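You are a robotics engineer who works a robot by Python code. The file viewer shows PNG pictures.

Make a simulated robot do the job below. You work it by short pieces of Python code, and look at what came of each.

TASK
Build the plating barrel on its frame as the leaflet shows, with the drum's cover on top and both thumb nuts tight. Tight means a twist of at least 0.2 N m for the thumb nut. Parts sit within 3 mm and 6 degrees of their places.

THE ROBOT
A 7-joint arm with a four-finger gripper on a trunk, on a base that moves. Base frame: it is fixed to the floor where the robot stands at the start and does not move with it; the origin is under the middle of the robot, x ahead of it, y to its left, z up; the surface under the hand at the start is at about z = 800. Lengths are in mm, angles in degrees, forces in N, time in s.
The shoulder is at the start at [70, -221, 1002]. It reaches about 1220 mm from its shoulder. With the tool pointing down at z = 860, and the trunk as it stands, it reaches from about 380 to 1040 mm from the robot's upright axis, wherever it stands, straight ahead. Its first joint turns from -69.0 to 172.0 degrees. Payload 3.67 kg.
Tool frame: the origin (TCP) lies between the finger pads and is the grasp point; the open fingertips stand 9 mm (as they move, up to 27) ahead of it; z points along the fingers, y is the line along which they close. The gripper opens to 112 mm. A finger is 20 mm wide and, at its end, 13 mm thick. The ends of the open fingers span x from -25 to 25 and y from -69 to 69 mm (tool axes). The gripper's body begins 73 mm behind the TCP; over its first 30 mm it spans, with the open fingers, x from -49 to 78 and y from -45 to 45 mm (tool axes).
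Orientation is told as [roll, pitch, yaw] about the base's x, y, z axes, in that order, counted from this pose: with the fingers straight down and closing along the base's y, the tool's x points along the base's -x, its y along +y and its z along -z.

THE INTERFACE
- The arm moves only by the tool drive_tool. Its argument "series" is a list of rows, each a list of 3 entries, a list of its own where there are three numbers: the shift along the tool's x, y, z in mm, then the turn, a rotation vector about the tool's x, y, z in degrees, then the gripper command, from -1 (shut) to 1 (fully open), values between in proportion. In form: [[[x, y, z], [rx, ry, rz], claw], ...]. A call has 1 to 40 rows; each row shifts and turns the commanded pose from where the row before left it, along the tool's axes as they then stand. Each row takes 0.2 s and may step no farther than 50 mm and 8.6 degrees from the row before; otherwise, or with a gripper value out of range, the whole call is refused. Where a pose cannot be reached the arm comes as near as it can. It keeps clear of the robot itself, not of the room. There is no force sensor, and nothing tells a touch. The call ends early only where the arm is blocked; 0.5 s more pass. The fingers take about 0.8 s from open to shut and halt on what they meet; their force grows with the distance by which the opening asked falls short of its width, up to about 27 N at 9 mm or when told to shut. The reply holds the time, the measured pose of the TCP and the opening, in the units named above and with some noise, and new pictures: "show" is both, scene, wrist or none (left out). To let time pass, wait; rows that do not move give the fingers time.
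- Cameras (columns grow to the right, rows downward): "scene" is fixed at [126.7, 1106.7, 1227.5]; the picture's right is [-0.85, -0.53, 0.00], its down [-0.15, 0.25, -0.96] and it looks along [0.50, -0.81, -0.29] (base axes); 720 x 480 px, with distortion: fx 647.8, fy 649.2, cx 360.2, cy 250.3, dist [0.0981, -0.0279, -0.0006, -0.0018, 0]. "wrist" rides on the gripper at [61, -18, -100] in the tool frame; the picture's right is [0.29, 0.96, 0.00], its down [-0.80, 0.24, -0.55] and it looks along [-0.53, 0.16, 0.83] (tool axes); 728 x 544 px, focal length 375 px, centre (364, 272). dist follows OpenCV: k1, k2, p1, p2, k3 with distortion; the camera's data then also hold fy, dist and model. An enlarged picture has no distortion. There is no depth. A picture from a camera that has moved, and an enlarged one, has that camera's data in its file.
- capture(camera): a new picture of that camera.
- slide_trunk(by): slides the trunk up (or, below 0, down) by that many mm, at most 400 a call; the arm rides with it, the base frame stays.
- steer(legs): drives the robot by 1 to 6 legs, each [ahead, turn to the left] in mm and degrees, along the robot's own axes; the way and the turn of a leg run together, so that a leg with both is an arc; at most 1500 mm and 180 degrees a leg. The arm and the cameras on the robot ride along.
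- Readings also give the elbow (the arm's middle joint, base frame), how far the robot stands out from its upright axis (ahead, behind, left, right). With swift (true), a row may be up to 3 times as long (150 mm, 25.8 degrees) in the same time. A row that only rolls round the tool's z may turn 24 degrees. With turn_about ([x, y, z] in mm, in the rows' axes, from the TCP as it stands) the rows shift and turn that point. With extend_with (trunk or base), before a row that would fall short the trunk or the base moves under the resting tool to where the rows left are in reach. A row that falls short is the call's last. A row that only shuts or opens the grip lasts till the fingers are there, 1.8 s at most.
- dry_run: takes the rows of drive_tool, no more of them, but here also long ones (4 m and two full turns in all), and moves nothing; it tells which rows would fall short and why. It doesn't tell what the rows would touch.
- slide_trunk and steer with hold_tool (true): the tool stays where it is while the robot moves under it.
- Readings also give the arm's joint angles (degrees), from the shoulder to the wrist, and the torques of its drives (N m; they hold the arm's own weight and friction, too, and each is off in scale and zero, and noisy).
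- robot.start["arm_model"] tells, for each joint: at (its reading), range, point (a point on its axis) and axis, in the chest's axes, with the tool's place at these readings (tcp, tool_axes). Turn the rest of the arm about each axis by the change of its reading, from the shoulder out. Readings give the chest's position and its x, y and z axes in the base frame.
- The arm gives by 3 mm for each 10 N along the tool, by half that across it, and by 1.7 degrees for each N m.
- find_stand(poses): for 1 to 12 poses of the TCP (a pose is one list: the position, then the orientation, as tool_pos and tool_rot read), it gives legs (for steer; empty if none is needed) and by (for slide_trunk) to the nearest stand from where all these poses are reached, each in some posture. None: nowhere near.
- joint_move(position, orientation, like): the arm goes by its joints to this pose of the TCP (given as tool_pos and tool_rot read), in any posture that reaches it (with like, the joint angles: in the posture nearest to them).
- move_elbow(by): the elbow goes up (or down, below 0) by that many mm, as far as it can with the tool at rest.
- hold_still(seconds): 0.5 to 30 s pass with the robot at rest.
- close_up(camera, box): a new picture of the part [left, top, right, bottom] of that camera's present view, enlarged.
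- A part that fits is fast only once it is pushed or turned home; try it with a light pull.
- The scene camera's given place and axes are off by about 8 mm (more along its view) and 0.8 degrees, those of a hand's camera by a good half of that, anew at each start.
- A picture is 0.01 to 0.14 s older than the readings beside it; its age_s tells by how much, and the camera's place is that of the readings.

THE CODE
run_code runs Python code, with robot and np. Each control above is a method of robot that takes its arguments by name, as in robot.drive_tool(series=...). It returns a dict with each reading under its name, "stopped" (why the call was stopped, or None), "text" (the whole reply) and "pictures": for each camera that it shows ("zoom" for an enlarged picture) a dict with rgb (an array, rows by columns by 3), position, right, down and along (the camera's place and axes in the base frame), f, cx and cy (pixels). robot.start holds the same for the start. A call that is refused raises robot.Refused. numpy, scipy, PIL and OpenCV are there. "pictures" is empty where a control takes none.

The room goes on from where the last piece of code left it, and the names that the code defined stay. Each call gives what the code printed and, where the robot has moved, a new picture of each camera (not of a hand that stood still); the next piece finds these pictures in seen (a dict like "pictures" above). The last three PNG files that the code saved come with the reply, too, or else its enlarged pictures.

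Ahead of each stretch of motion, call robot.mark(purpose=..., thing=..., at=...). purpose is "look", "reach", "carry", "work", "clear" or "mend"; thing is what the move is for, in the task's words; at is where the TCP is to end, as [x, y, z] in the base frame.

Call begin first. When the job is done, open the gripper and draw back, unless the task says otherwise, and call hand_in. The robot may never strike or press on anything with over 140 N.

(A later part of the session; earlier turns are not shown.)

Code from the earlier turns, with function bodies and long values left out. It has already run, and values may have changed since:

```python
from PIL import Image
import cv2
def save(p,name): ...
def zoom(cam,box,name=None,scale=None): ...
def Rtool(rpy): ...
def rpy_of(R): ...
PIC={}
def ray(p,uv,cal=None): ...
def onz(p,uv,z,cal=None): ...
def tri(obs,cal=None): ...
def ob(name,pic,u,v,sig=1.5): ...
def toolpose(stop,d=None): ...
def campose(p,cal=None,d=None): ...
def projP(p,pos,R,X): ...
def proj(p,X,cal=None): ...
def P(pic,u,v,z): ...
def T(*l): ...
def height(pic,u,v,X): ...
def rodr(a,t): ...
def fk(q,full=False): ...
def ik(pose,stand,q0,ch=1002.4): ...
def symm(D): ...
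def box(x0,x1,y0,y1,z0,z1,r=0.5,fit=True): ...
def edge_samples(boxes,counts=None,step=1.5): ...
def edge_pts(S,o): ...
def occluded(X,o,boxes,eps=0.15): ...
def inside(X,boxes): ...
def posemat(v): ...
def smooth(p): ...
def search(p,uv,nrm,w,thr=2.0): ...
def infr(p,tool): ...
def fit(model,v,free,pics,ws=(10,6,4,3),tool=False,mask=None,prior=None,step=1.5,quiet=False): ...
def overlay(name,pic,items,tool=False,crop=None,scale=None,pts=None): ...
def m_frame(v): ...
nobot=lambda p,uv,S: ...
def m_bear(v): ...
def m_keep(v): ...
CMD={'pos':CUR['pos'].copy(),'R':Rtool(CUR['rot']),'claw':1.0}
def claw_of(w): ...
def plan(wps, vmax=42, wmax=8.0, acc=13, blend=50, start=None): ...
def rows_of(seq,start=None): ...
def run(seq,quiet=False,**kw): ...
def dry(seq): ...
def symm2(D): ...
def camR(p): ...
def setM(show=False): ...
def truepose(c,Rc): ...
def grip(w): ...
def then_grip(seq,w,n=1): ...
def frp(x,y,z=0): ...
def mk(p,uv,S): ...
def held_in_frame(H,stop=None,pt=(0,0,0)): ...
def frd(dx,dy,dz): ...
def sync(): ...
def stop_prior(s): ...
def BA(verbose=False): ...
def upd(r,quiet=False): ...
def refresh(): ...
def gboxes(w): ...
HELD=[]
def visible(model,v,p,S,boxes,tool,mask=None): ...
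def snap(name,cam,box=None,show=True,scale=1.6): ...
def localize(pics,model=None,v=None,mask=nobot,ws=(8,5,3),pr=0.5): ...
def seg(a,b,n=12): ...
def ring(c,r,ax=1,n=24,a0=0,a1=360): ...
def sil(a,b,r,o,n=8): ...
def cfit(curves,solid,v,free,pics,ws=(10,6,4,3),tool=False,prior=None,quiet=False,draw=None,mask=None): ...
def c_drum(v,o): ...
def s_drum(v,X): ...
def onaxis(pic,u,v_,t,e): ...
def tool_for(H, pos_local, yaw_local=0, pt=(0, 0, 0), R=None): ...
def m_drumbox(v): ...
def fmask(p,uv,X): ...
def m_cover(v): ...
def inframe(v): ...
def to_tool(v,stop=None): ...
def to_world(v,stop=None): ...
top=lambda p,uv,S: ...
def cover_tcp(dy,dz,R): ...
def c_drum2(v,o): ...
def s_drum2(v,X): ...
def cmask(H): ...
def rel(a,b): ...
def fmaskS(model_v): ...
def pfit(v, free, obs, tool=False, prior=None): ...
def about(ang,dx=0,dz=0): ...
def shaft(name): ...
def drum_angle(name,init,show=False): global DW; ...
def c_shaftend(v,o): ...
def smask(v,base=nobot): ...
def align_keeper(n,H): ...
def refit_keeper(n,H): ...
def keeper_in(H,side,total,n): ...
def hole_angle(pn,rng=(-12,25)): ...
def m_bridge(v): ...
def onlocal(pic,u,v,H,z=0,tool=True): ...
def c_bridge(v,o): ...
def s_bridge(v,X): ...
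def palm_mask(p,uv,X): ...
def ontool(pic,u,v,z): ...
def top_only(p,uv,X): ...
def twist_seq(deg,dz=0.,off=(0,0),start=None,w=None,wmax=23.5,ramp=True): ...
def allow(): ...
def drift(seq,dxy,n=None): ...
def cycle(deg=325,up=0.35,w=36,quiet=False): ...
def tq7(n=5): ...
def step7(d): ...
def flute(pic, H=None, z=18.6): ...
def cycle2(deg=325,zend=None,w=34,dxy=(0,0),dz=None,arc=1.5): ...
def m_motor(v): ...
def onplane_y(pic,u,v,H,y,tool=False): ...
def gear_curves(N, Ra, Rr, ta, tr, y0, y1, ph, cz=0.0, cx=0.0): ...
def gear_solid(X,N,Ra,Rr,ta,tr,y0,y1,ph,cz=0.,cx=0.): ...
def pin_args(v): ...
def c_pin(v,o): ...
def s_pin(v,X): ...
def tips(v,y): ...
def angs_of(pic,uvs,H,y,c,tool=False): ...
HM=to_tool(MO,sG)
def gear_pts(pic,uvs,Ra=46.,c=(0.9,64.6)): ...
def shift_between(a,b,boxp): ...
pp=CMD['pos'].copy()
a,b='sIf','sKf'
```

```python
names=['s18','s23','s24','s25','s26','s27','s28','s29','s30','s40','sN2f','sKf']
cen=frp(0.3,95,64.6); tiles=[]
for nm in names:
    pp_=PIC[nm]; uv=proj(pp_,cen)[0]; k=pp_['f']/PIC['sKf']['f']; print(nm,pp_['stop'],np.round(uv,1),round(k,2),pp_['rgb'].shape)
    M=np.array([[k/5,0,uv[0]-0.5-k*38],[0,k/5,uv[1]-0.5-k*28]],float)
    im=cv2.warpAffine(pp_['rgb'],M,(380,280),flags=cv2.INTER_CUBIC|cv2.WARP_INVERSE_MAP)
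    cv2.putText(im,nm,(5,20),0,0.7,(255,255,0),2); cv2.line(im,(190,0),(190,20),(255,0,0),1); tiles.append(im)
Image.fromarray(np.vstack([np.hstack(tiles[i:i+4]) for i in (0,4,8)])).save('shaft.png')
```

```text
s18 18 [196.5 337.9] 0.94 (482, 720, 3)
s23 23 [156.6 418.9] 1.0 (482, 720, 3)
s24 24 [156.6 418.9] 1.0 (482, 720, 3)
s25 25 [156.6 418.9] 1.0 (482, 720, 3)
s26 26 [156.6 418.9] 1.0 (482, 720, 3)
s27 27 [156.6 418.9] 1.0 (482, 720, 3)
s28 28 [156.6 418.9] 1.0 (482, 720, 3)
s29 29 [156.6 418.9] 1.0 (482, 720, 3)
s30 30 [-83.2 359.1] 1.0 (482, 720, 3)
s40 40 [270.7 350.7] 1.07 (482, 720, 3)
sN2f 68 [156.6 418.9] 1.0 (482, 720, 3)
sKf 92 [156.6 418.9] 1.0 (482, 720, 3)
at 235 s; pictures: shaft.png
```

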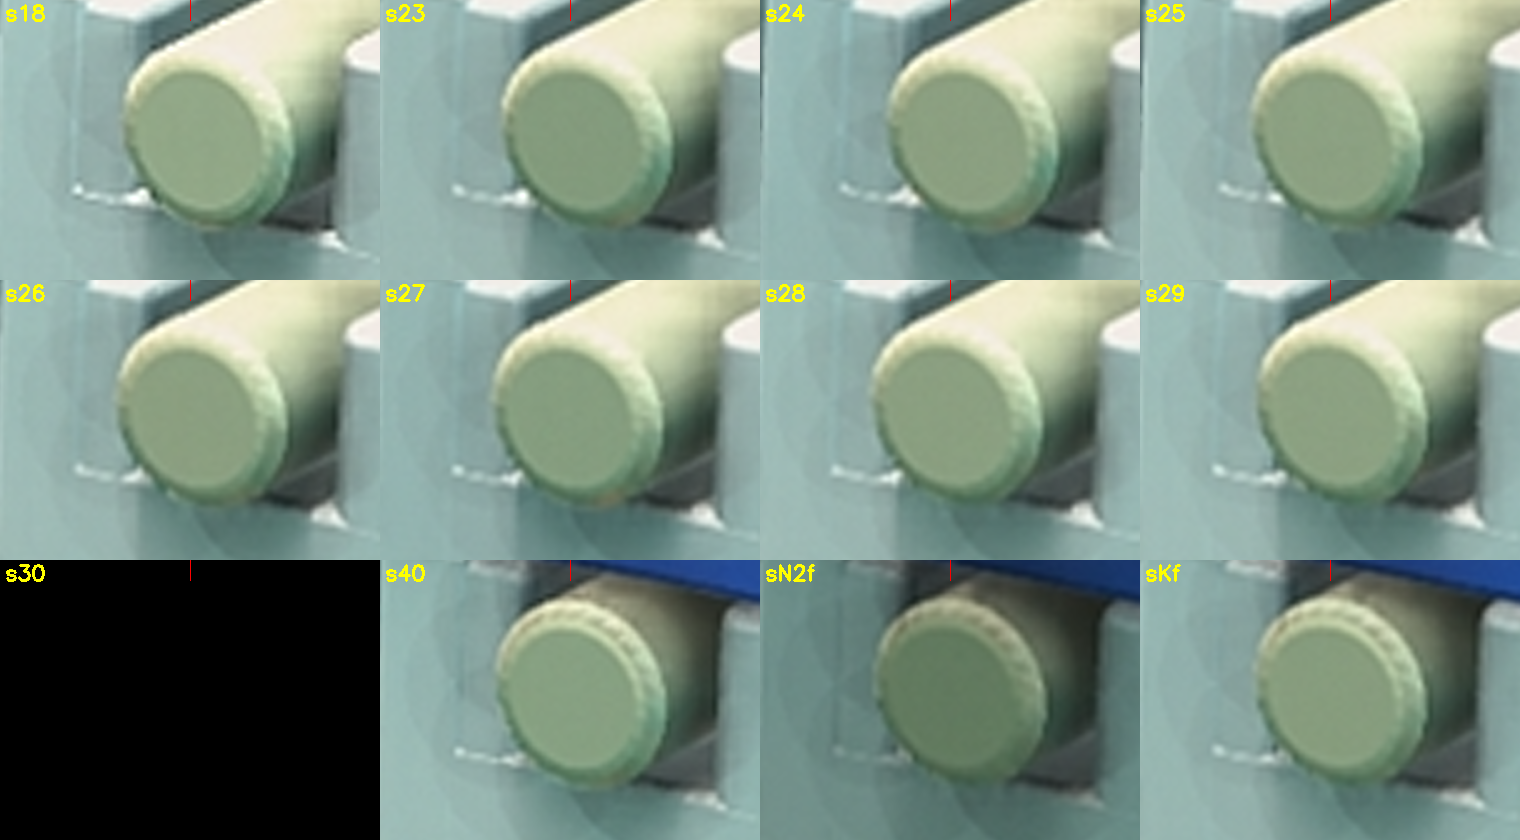

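```python
snap('wKm','wrist',[350,72,425,118])
pp_=PIC['wKm']; im=np.array(Image.fromarray(pp_['rgb']).resize((1165,870),Image.LANCZOS)).astype(float)
im=(255*(im/255)**0.6).astype(np.uint8); Image.fromarray(im).save('mesh.png'); print(pp_['rgb'].shape)
```

```text
(544, 728, 3)
at 235 s; pictures: wKm.png, mesh.png
```

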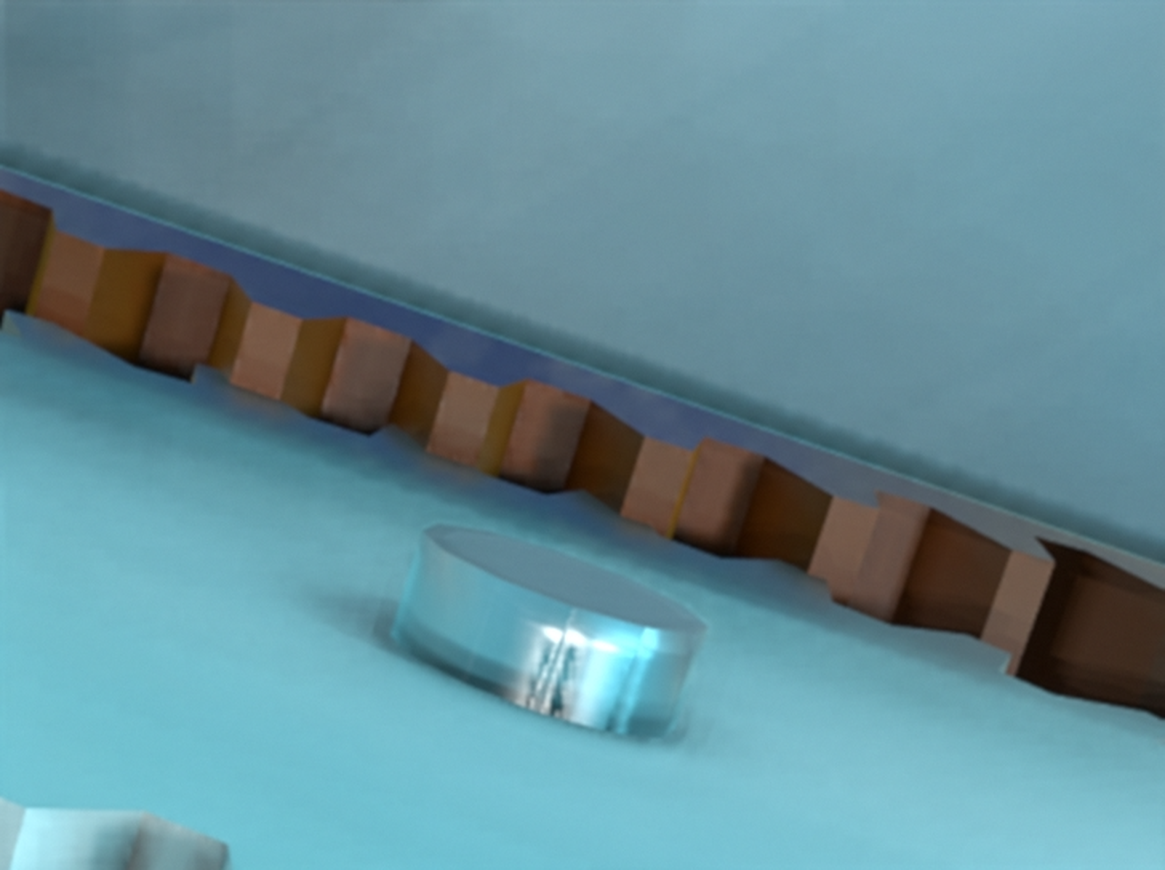

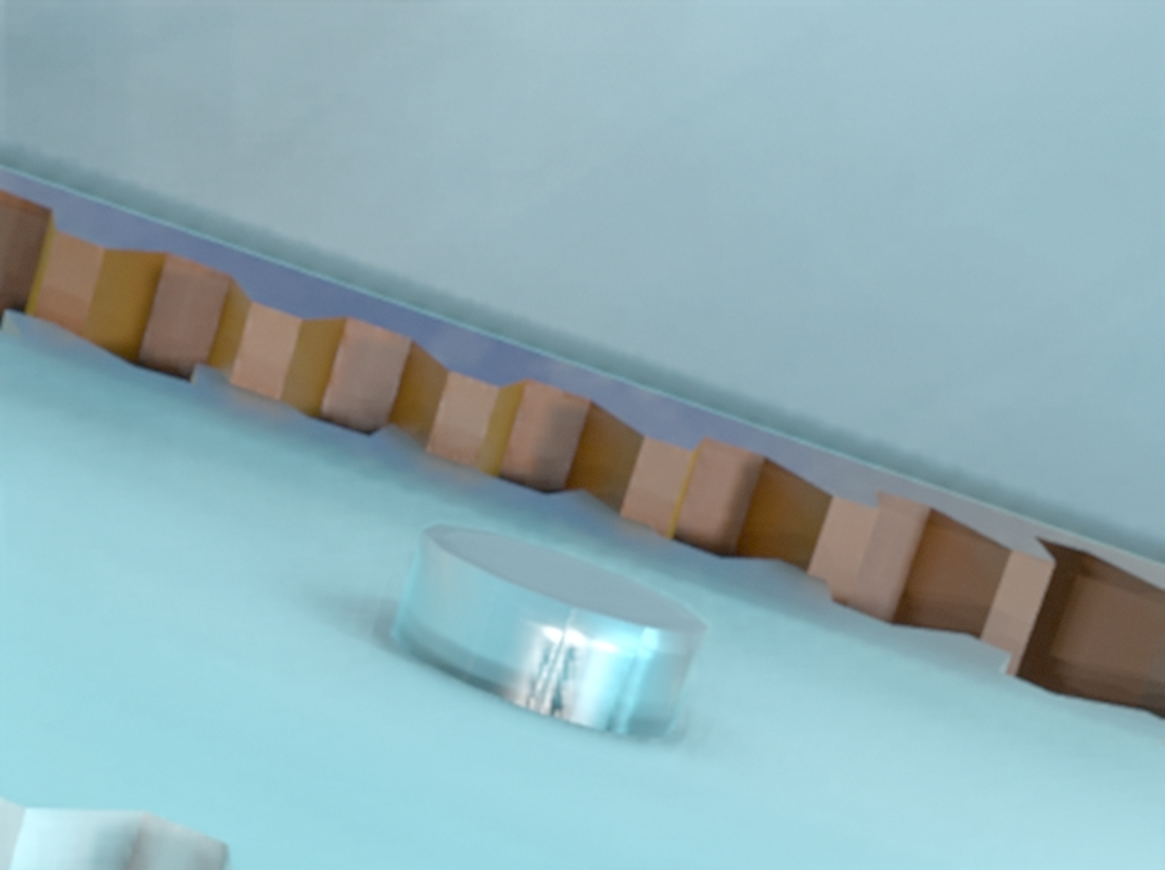

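```python
pp=CMD['pos']+frd(-1.3,0,-1.0); HELD[:]=[]
end=pp+np.array([-60,10,125])
robot.mark(purpose='clear',thing='motor',at=end.tolist())
seq=[(pp,CMD['R'],CMD['claw']),(pp,CMD['R'],claw_of(54))]
seq+=plan([dict(pos=pp+[0,0,65],w=70,b=35),dict(pos=end,w=112)],start=dict(pos=pp,R=CMD['R'],claw=claw_of(54)))
r=run(seq)
snap('wEnd','wrist'); snap('sEnd','scene',[392,190,512,310]); snap('sEndf','scene',[400,195,520,275],show=False); print(hole_angle('sEndf'), shift_between('sIf','sEndf',(490,430,690,560)))
```

```text
stop 93 t 237.7 pos [ 513.41  -11.94 1082.01] rot [-0.04 -0.08 85.13] open 111.9 
  q [ 132.2   76.2   68.5  122.7  -71.3 -101.1  -38.7] tq [ 23.82 -22.56  16.44  -7.71   0.22  -0.26   0.1 ] chest z 1102.3
  rows 9 err pos [ 0.62 -0.86 -0.75] err rot [ 0.07 -0.05 -0.02] None
(np.float64(10.97), np.float64(0.59), np.float64(-37.7)) (array([ 0.01, -0.  ], dtype=float32), 1.0)
at 238 s; pictures: scene, wrist, wEnd.png, sEnd.png
```

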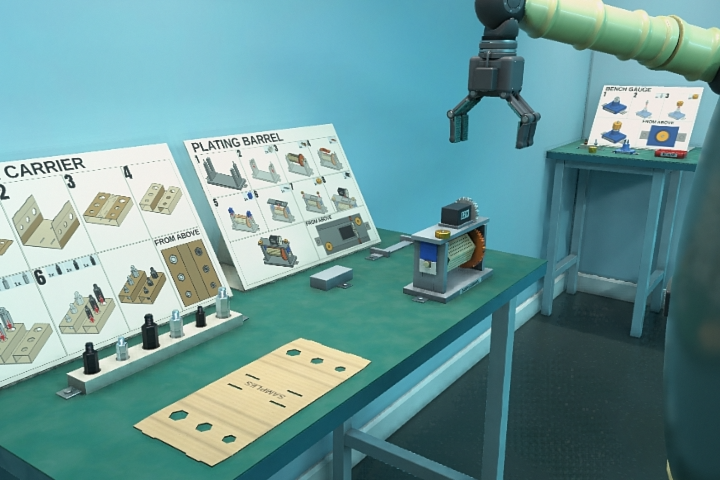

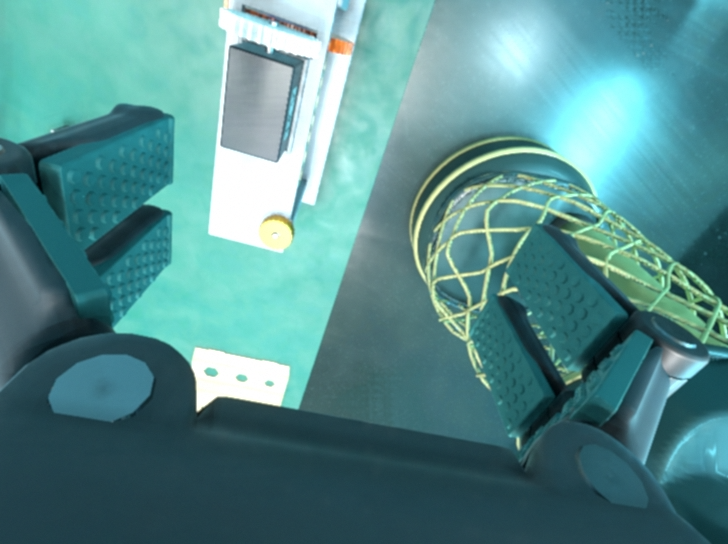

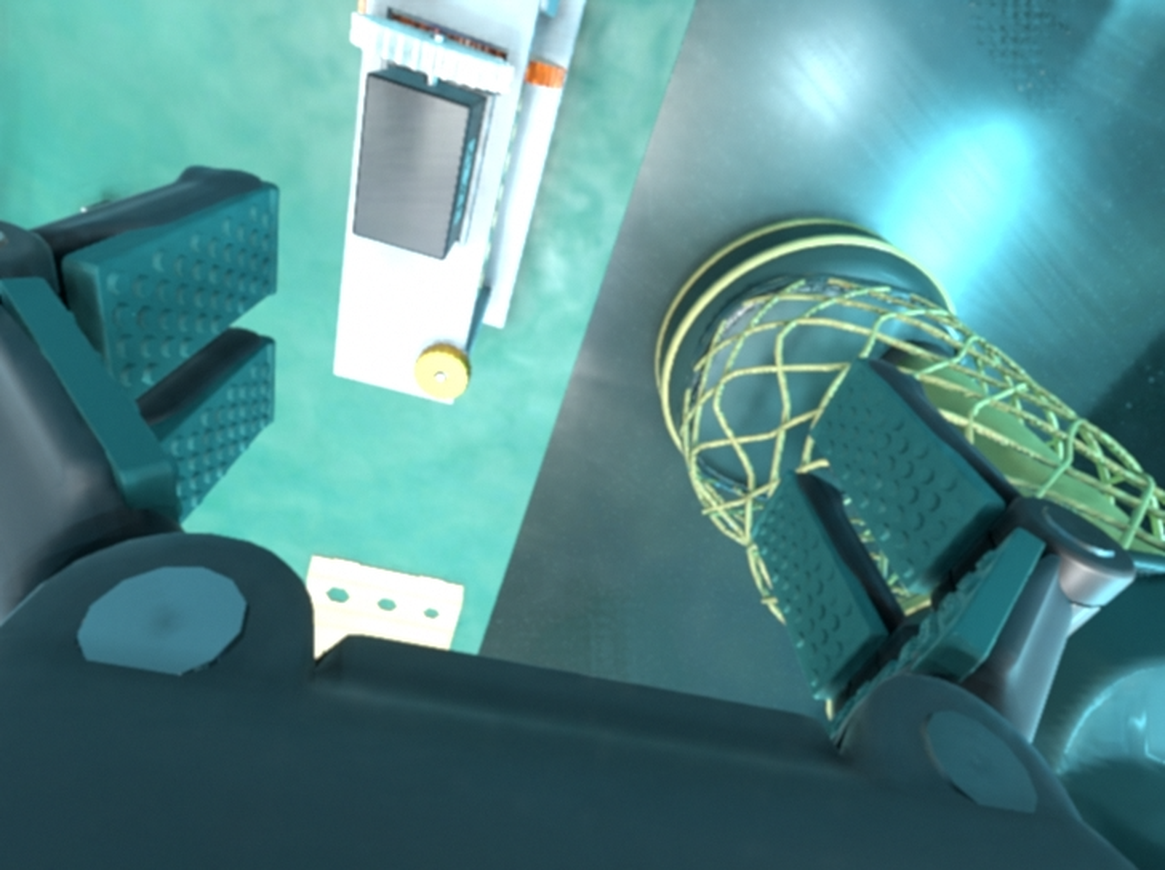

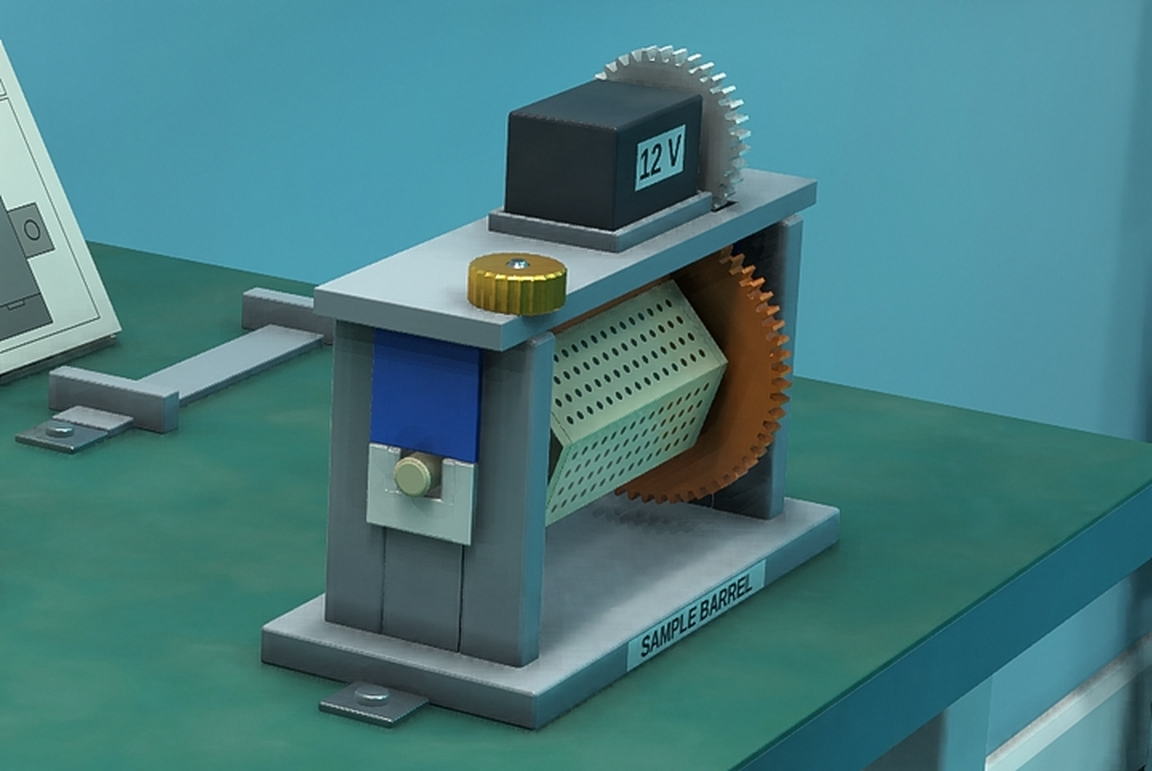

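```python
snap('sLeaf','scene',[240,175,385,290])
now=robot.capture(camera='scene')['pictures']['scene']['rgb']; first=robot.start['pictures']['scene']['rgb']
Image.fromarray(np.vstack([first,now])).resize((1080,1440),Image.LANCZOS).save('cmp.png')
```

```text
at 238 s; pictures: sLeaf.png, cmp.png
```

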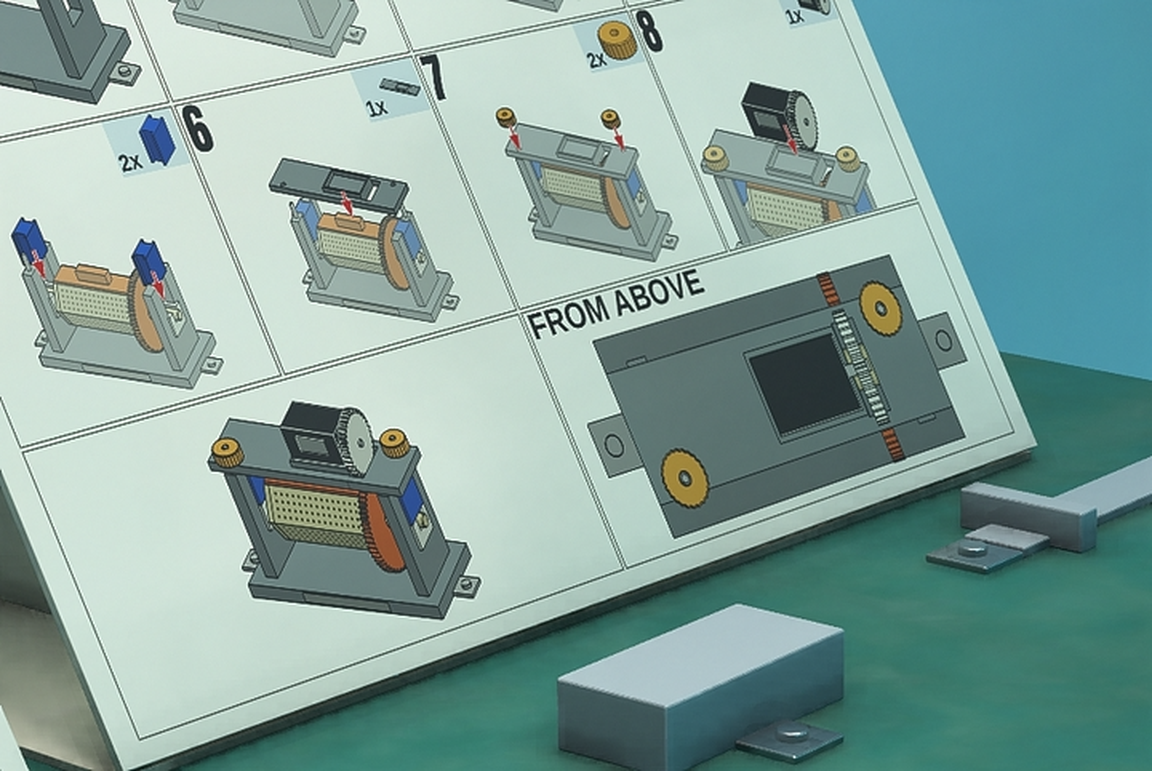

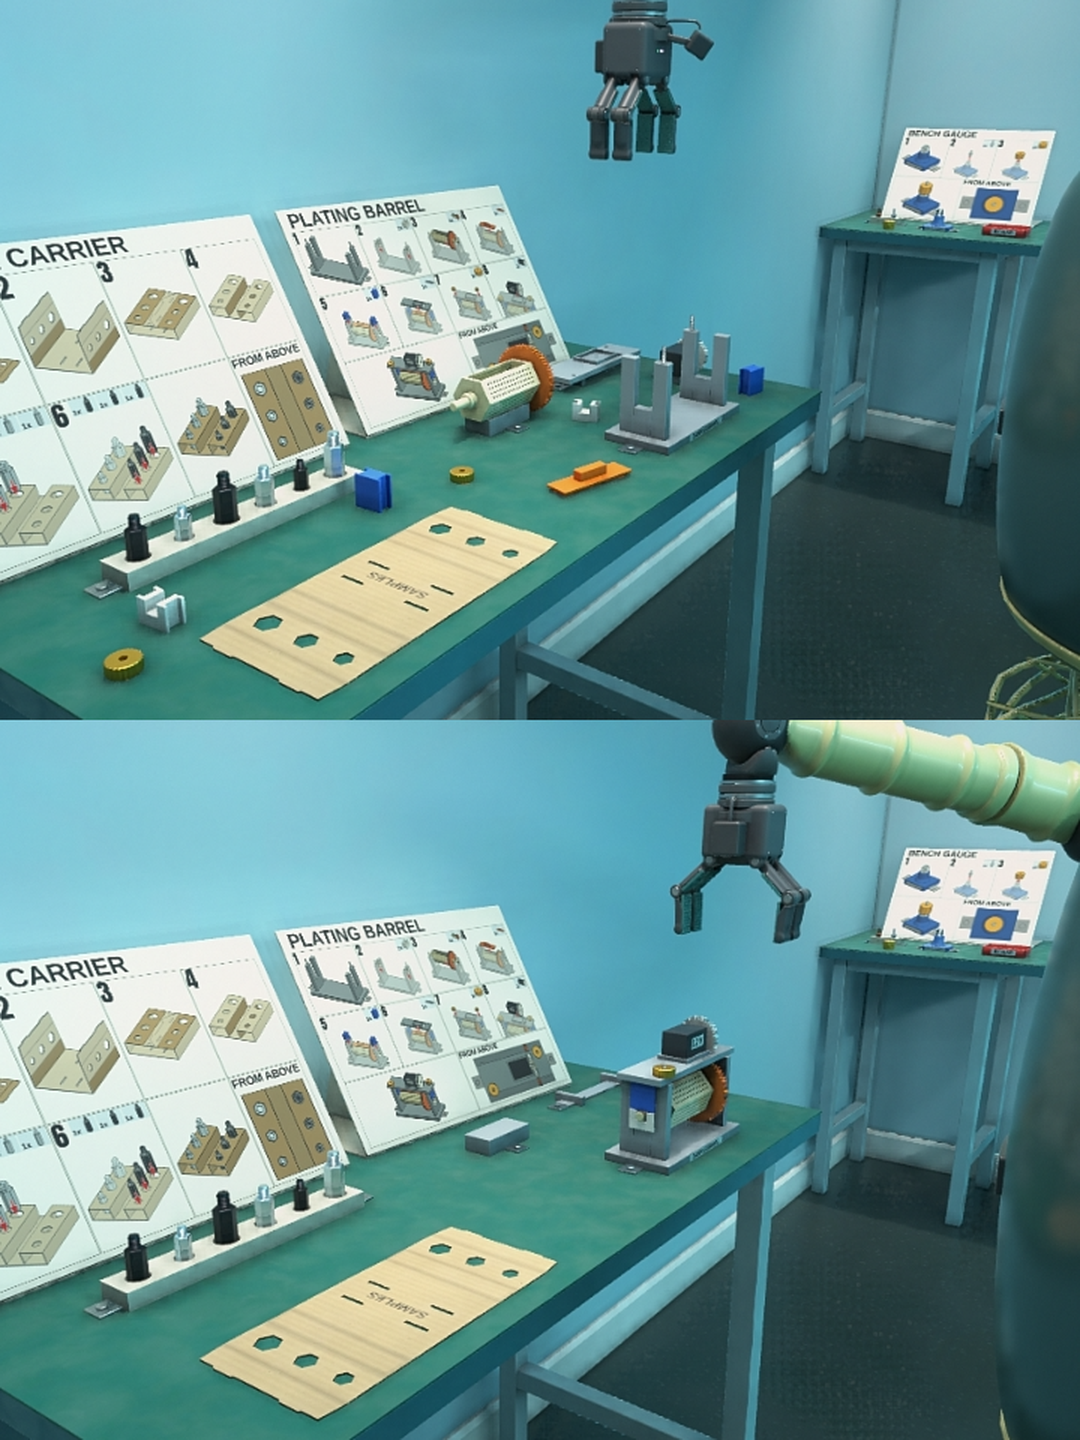

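Request:
hand_in()

```text
Handed in.
```

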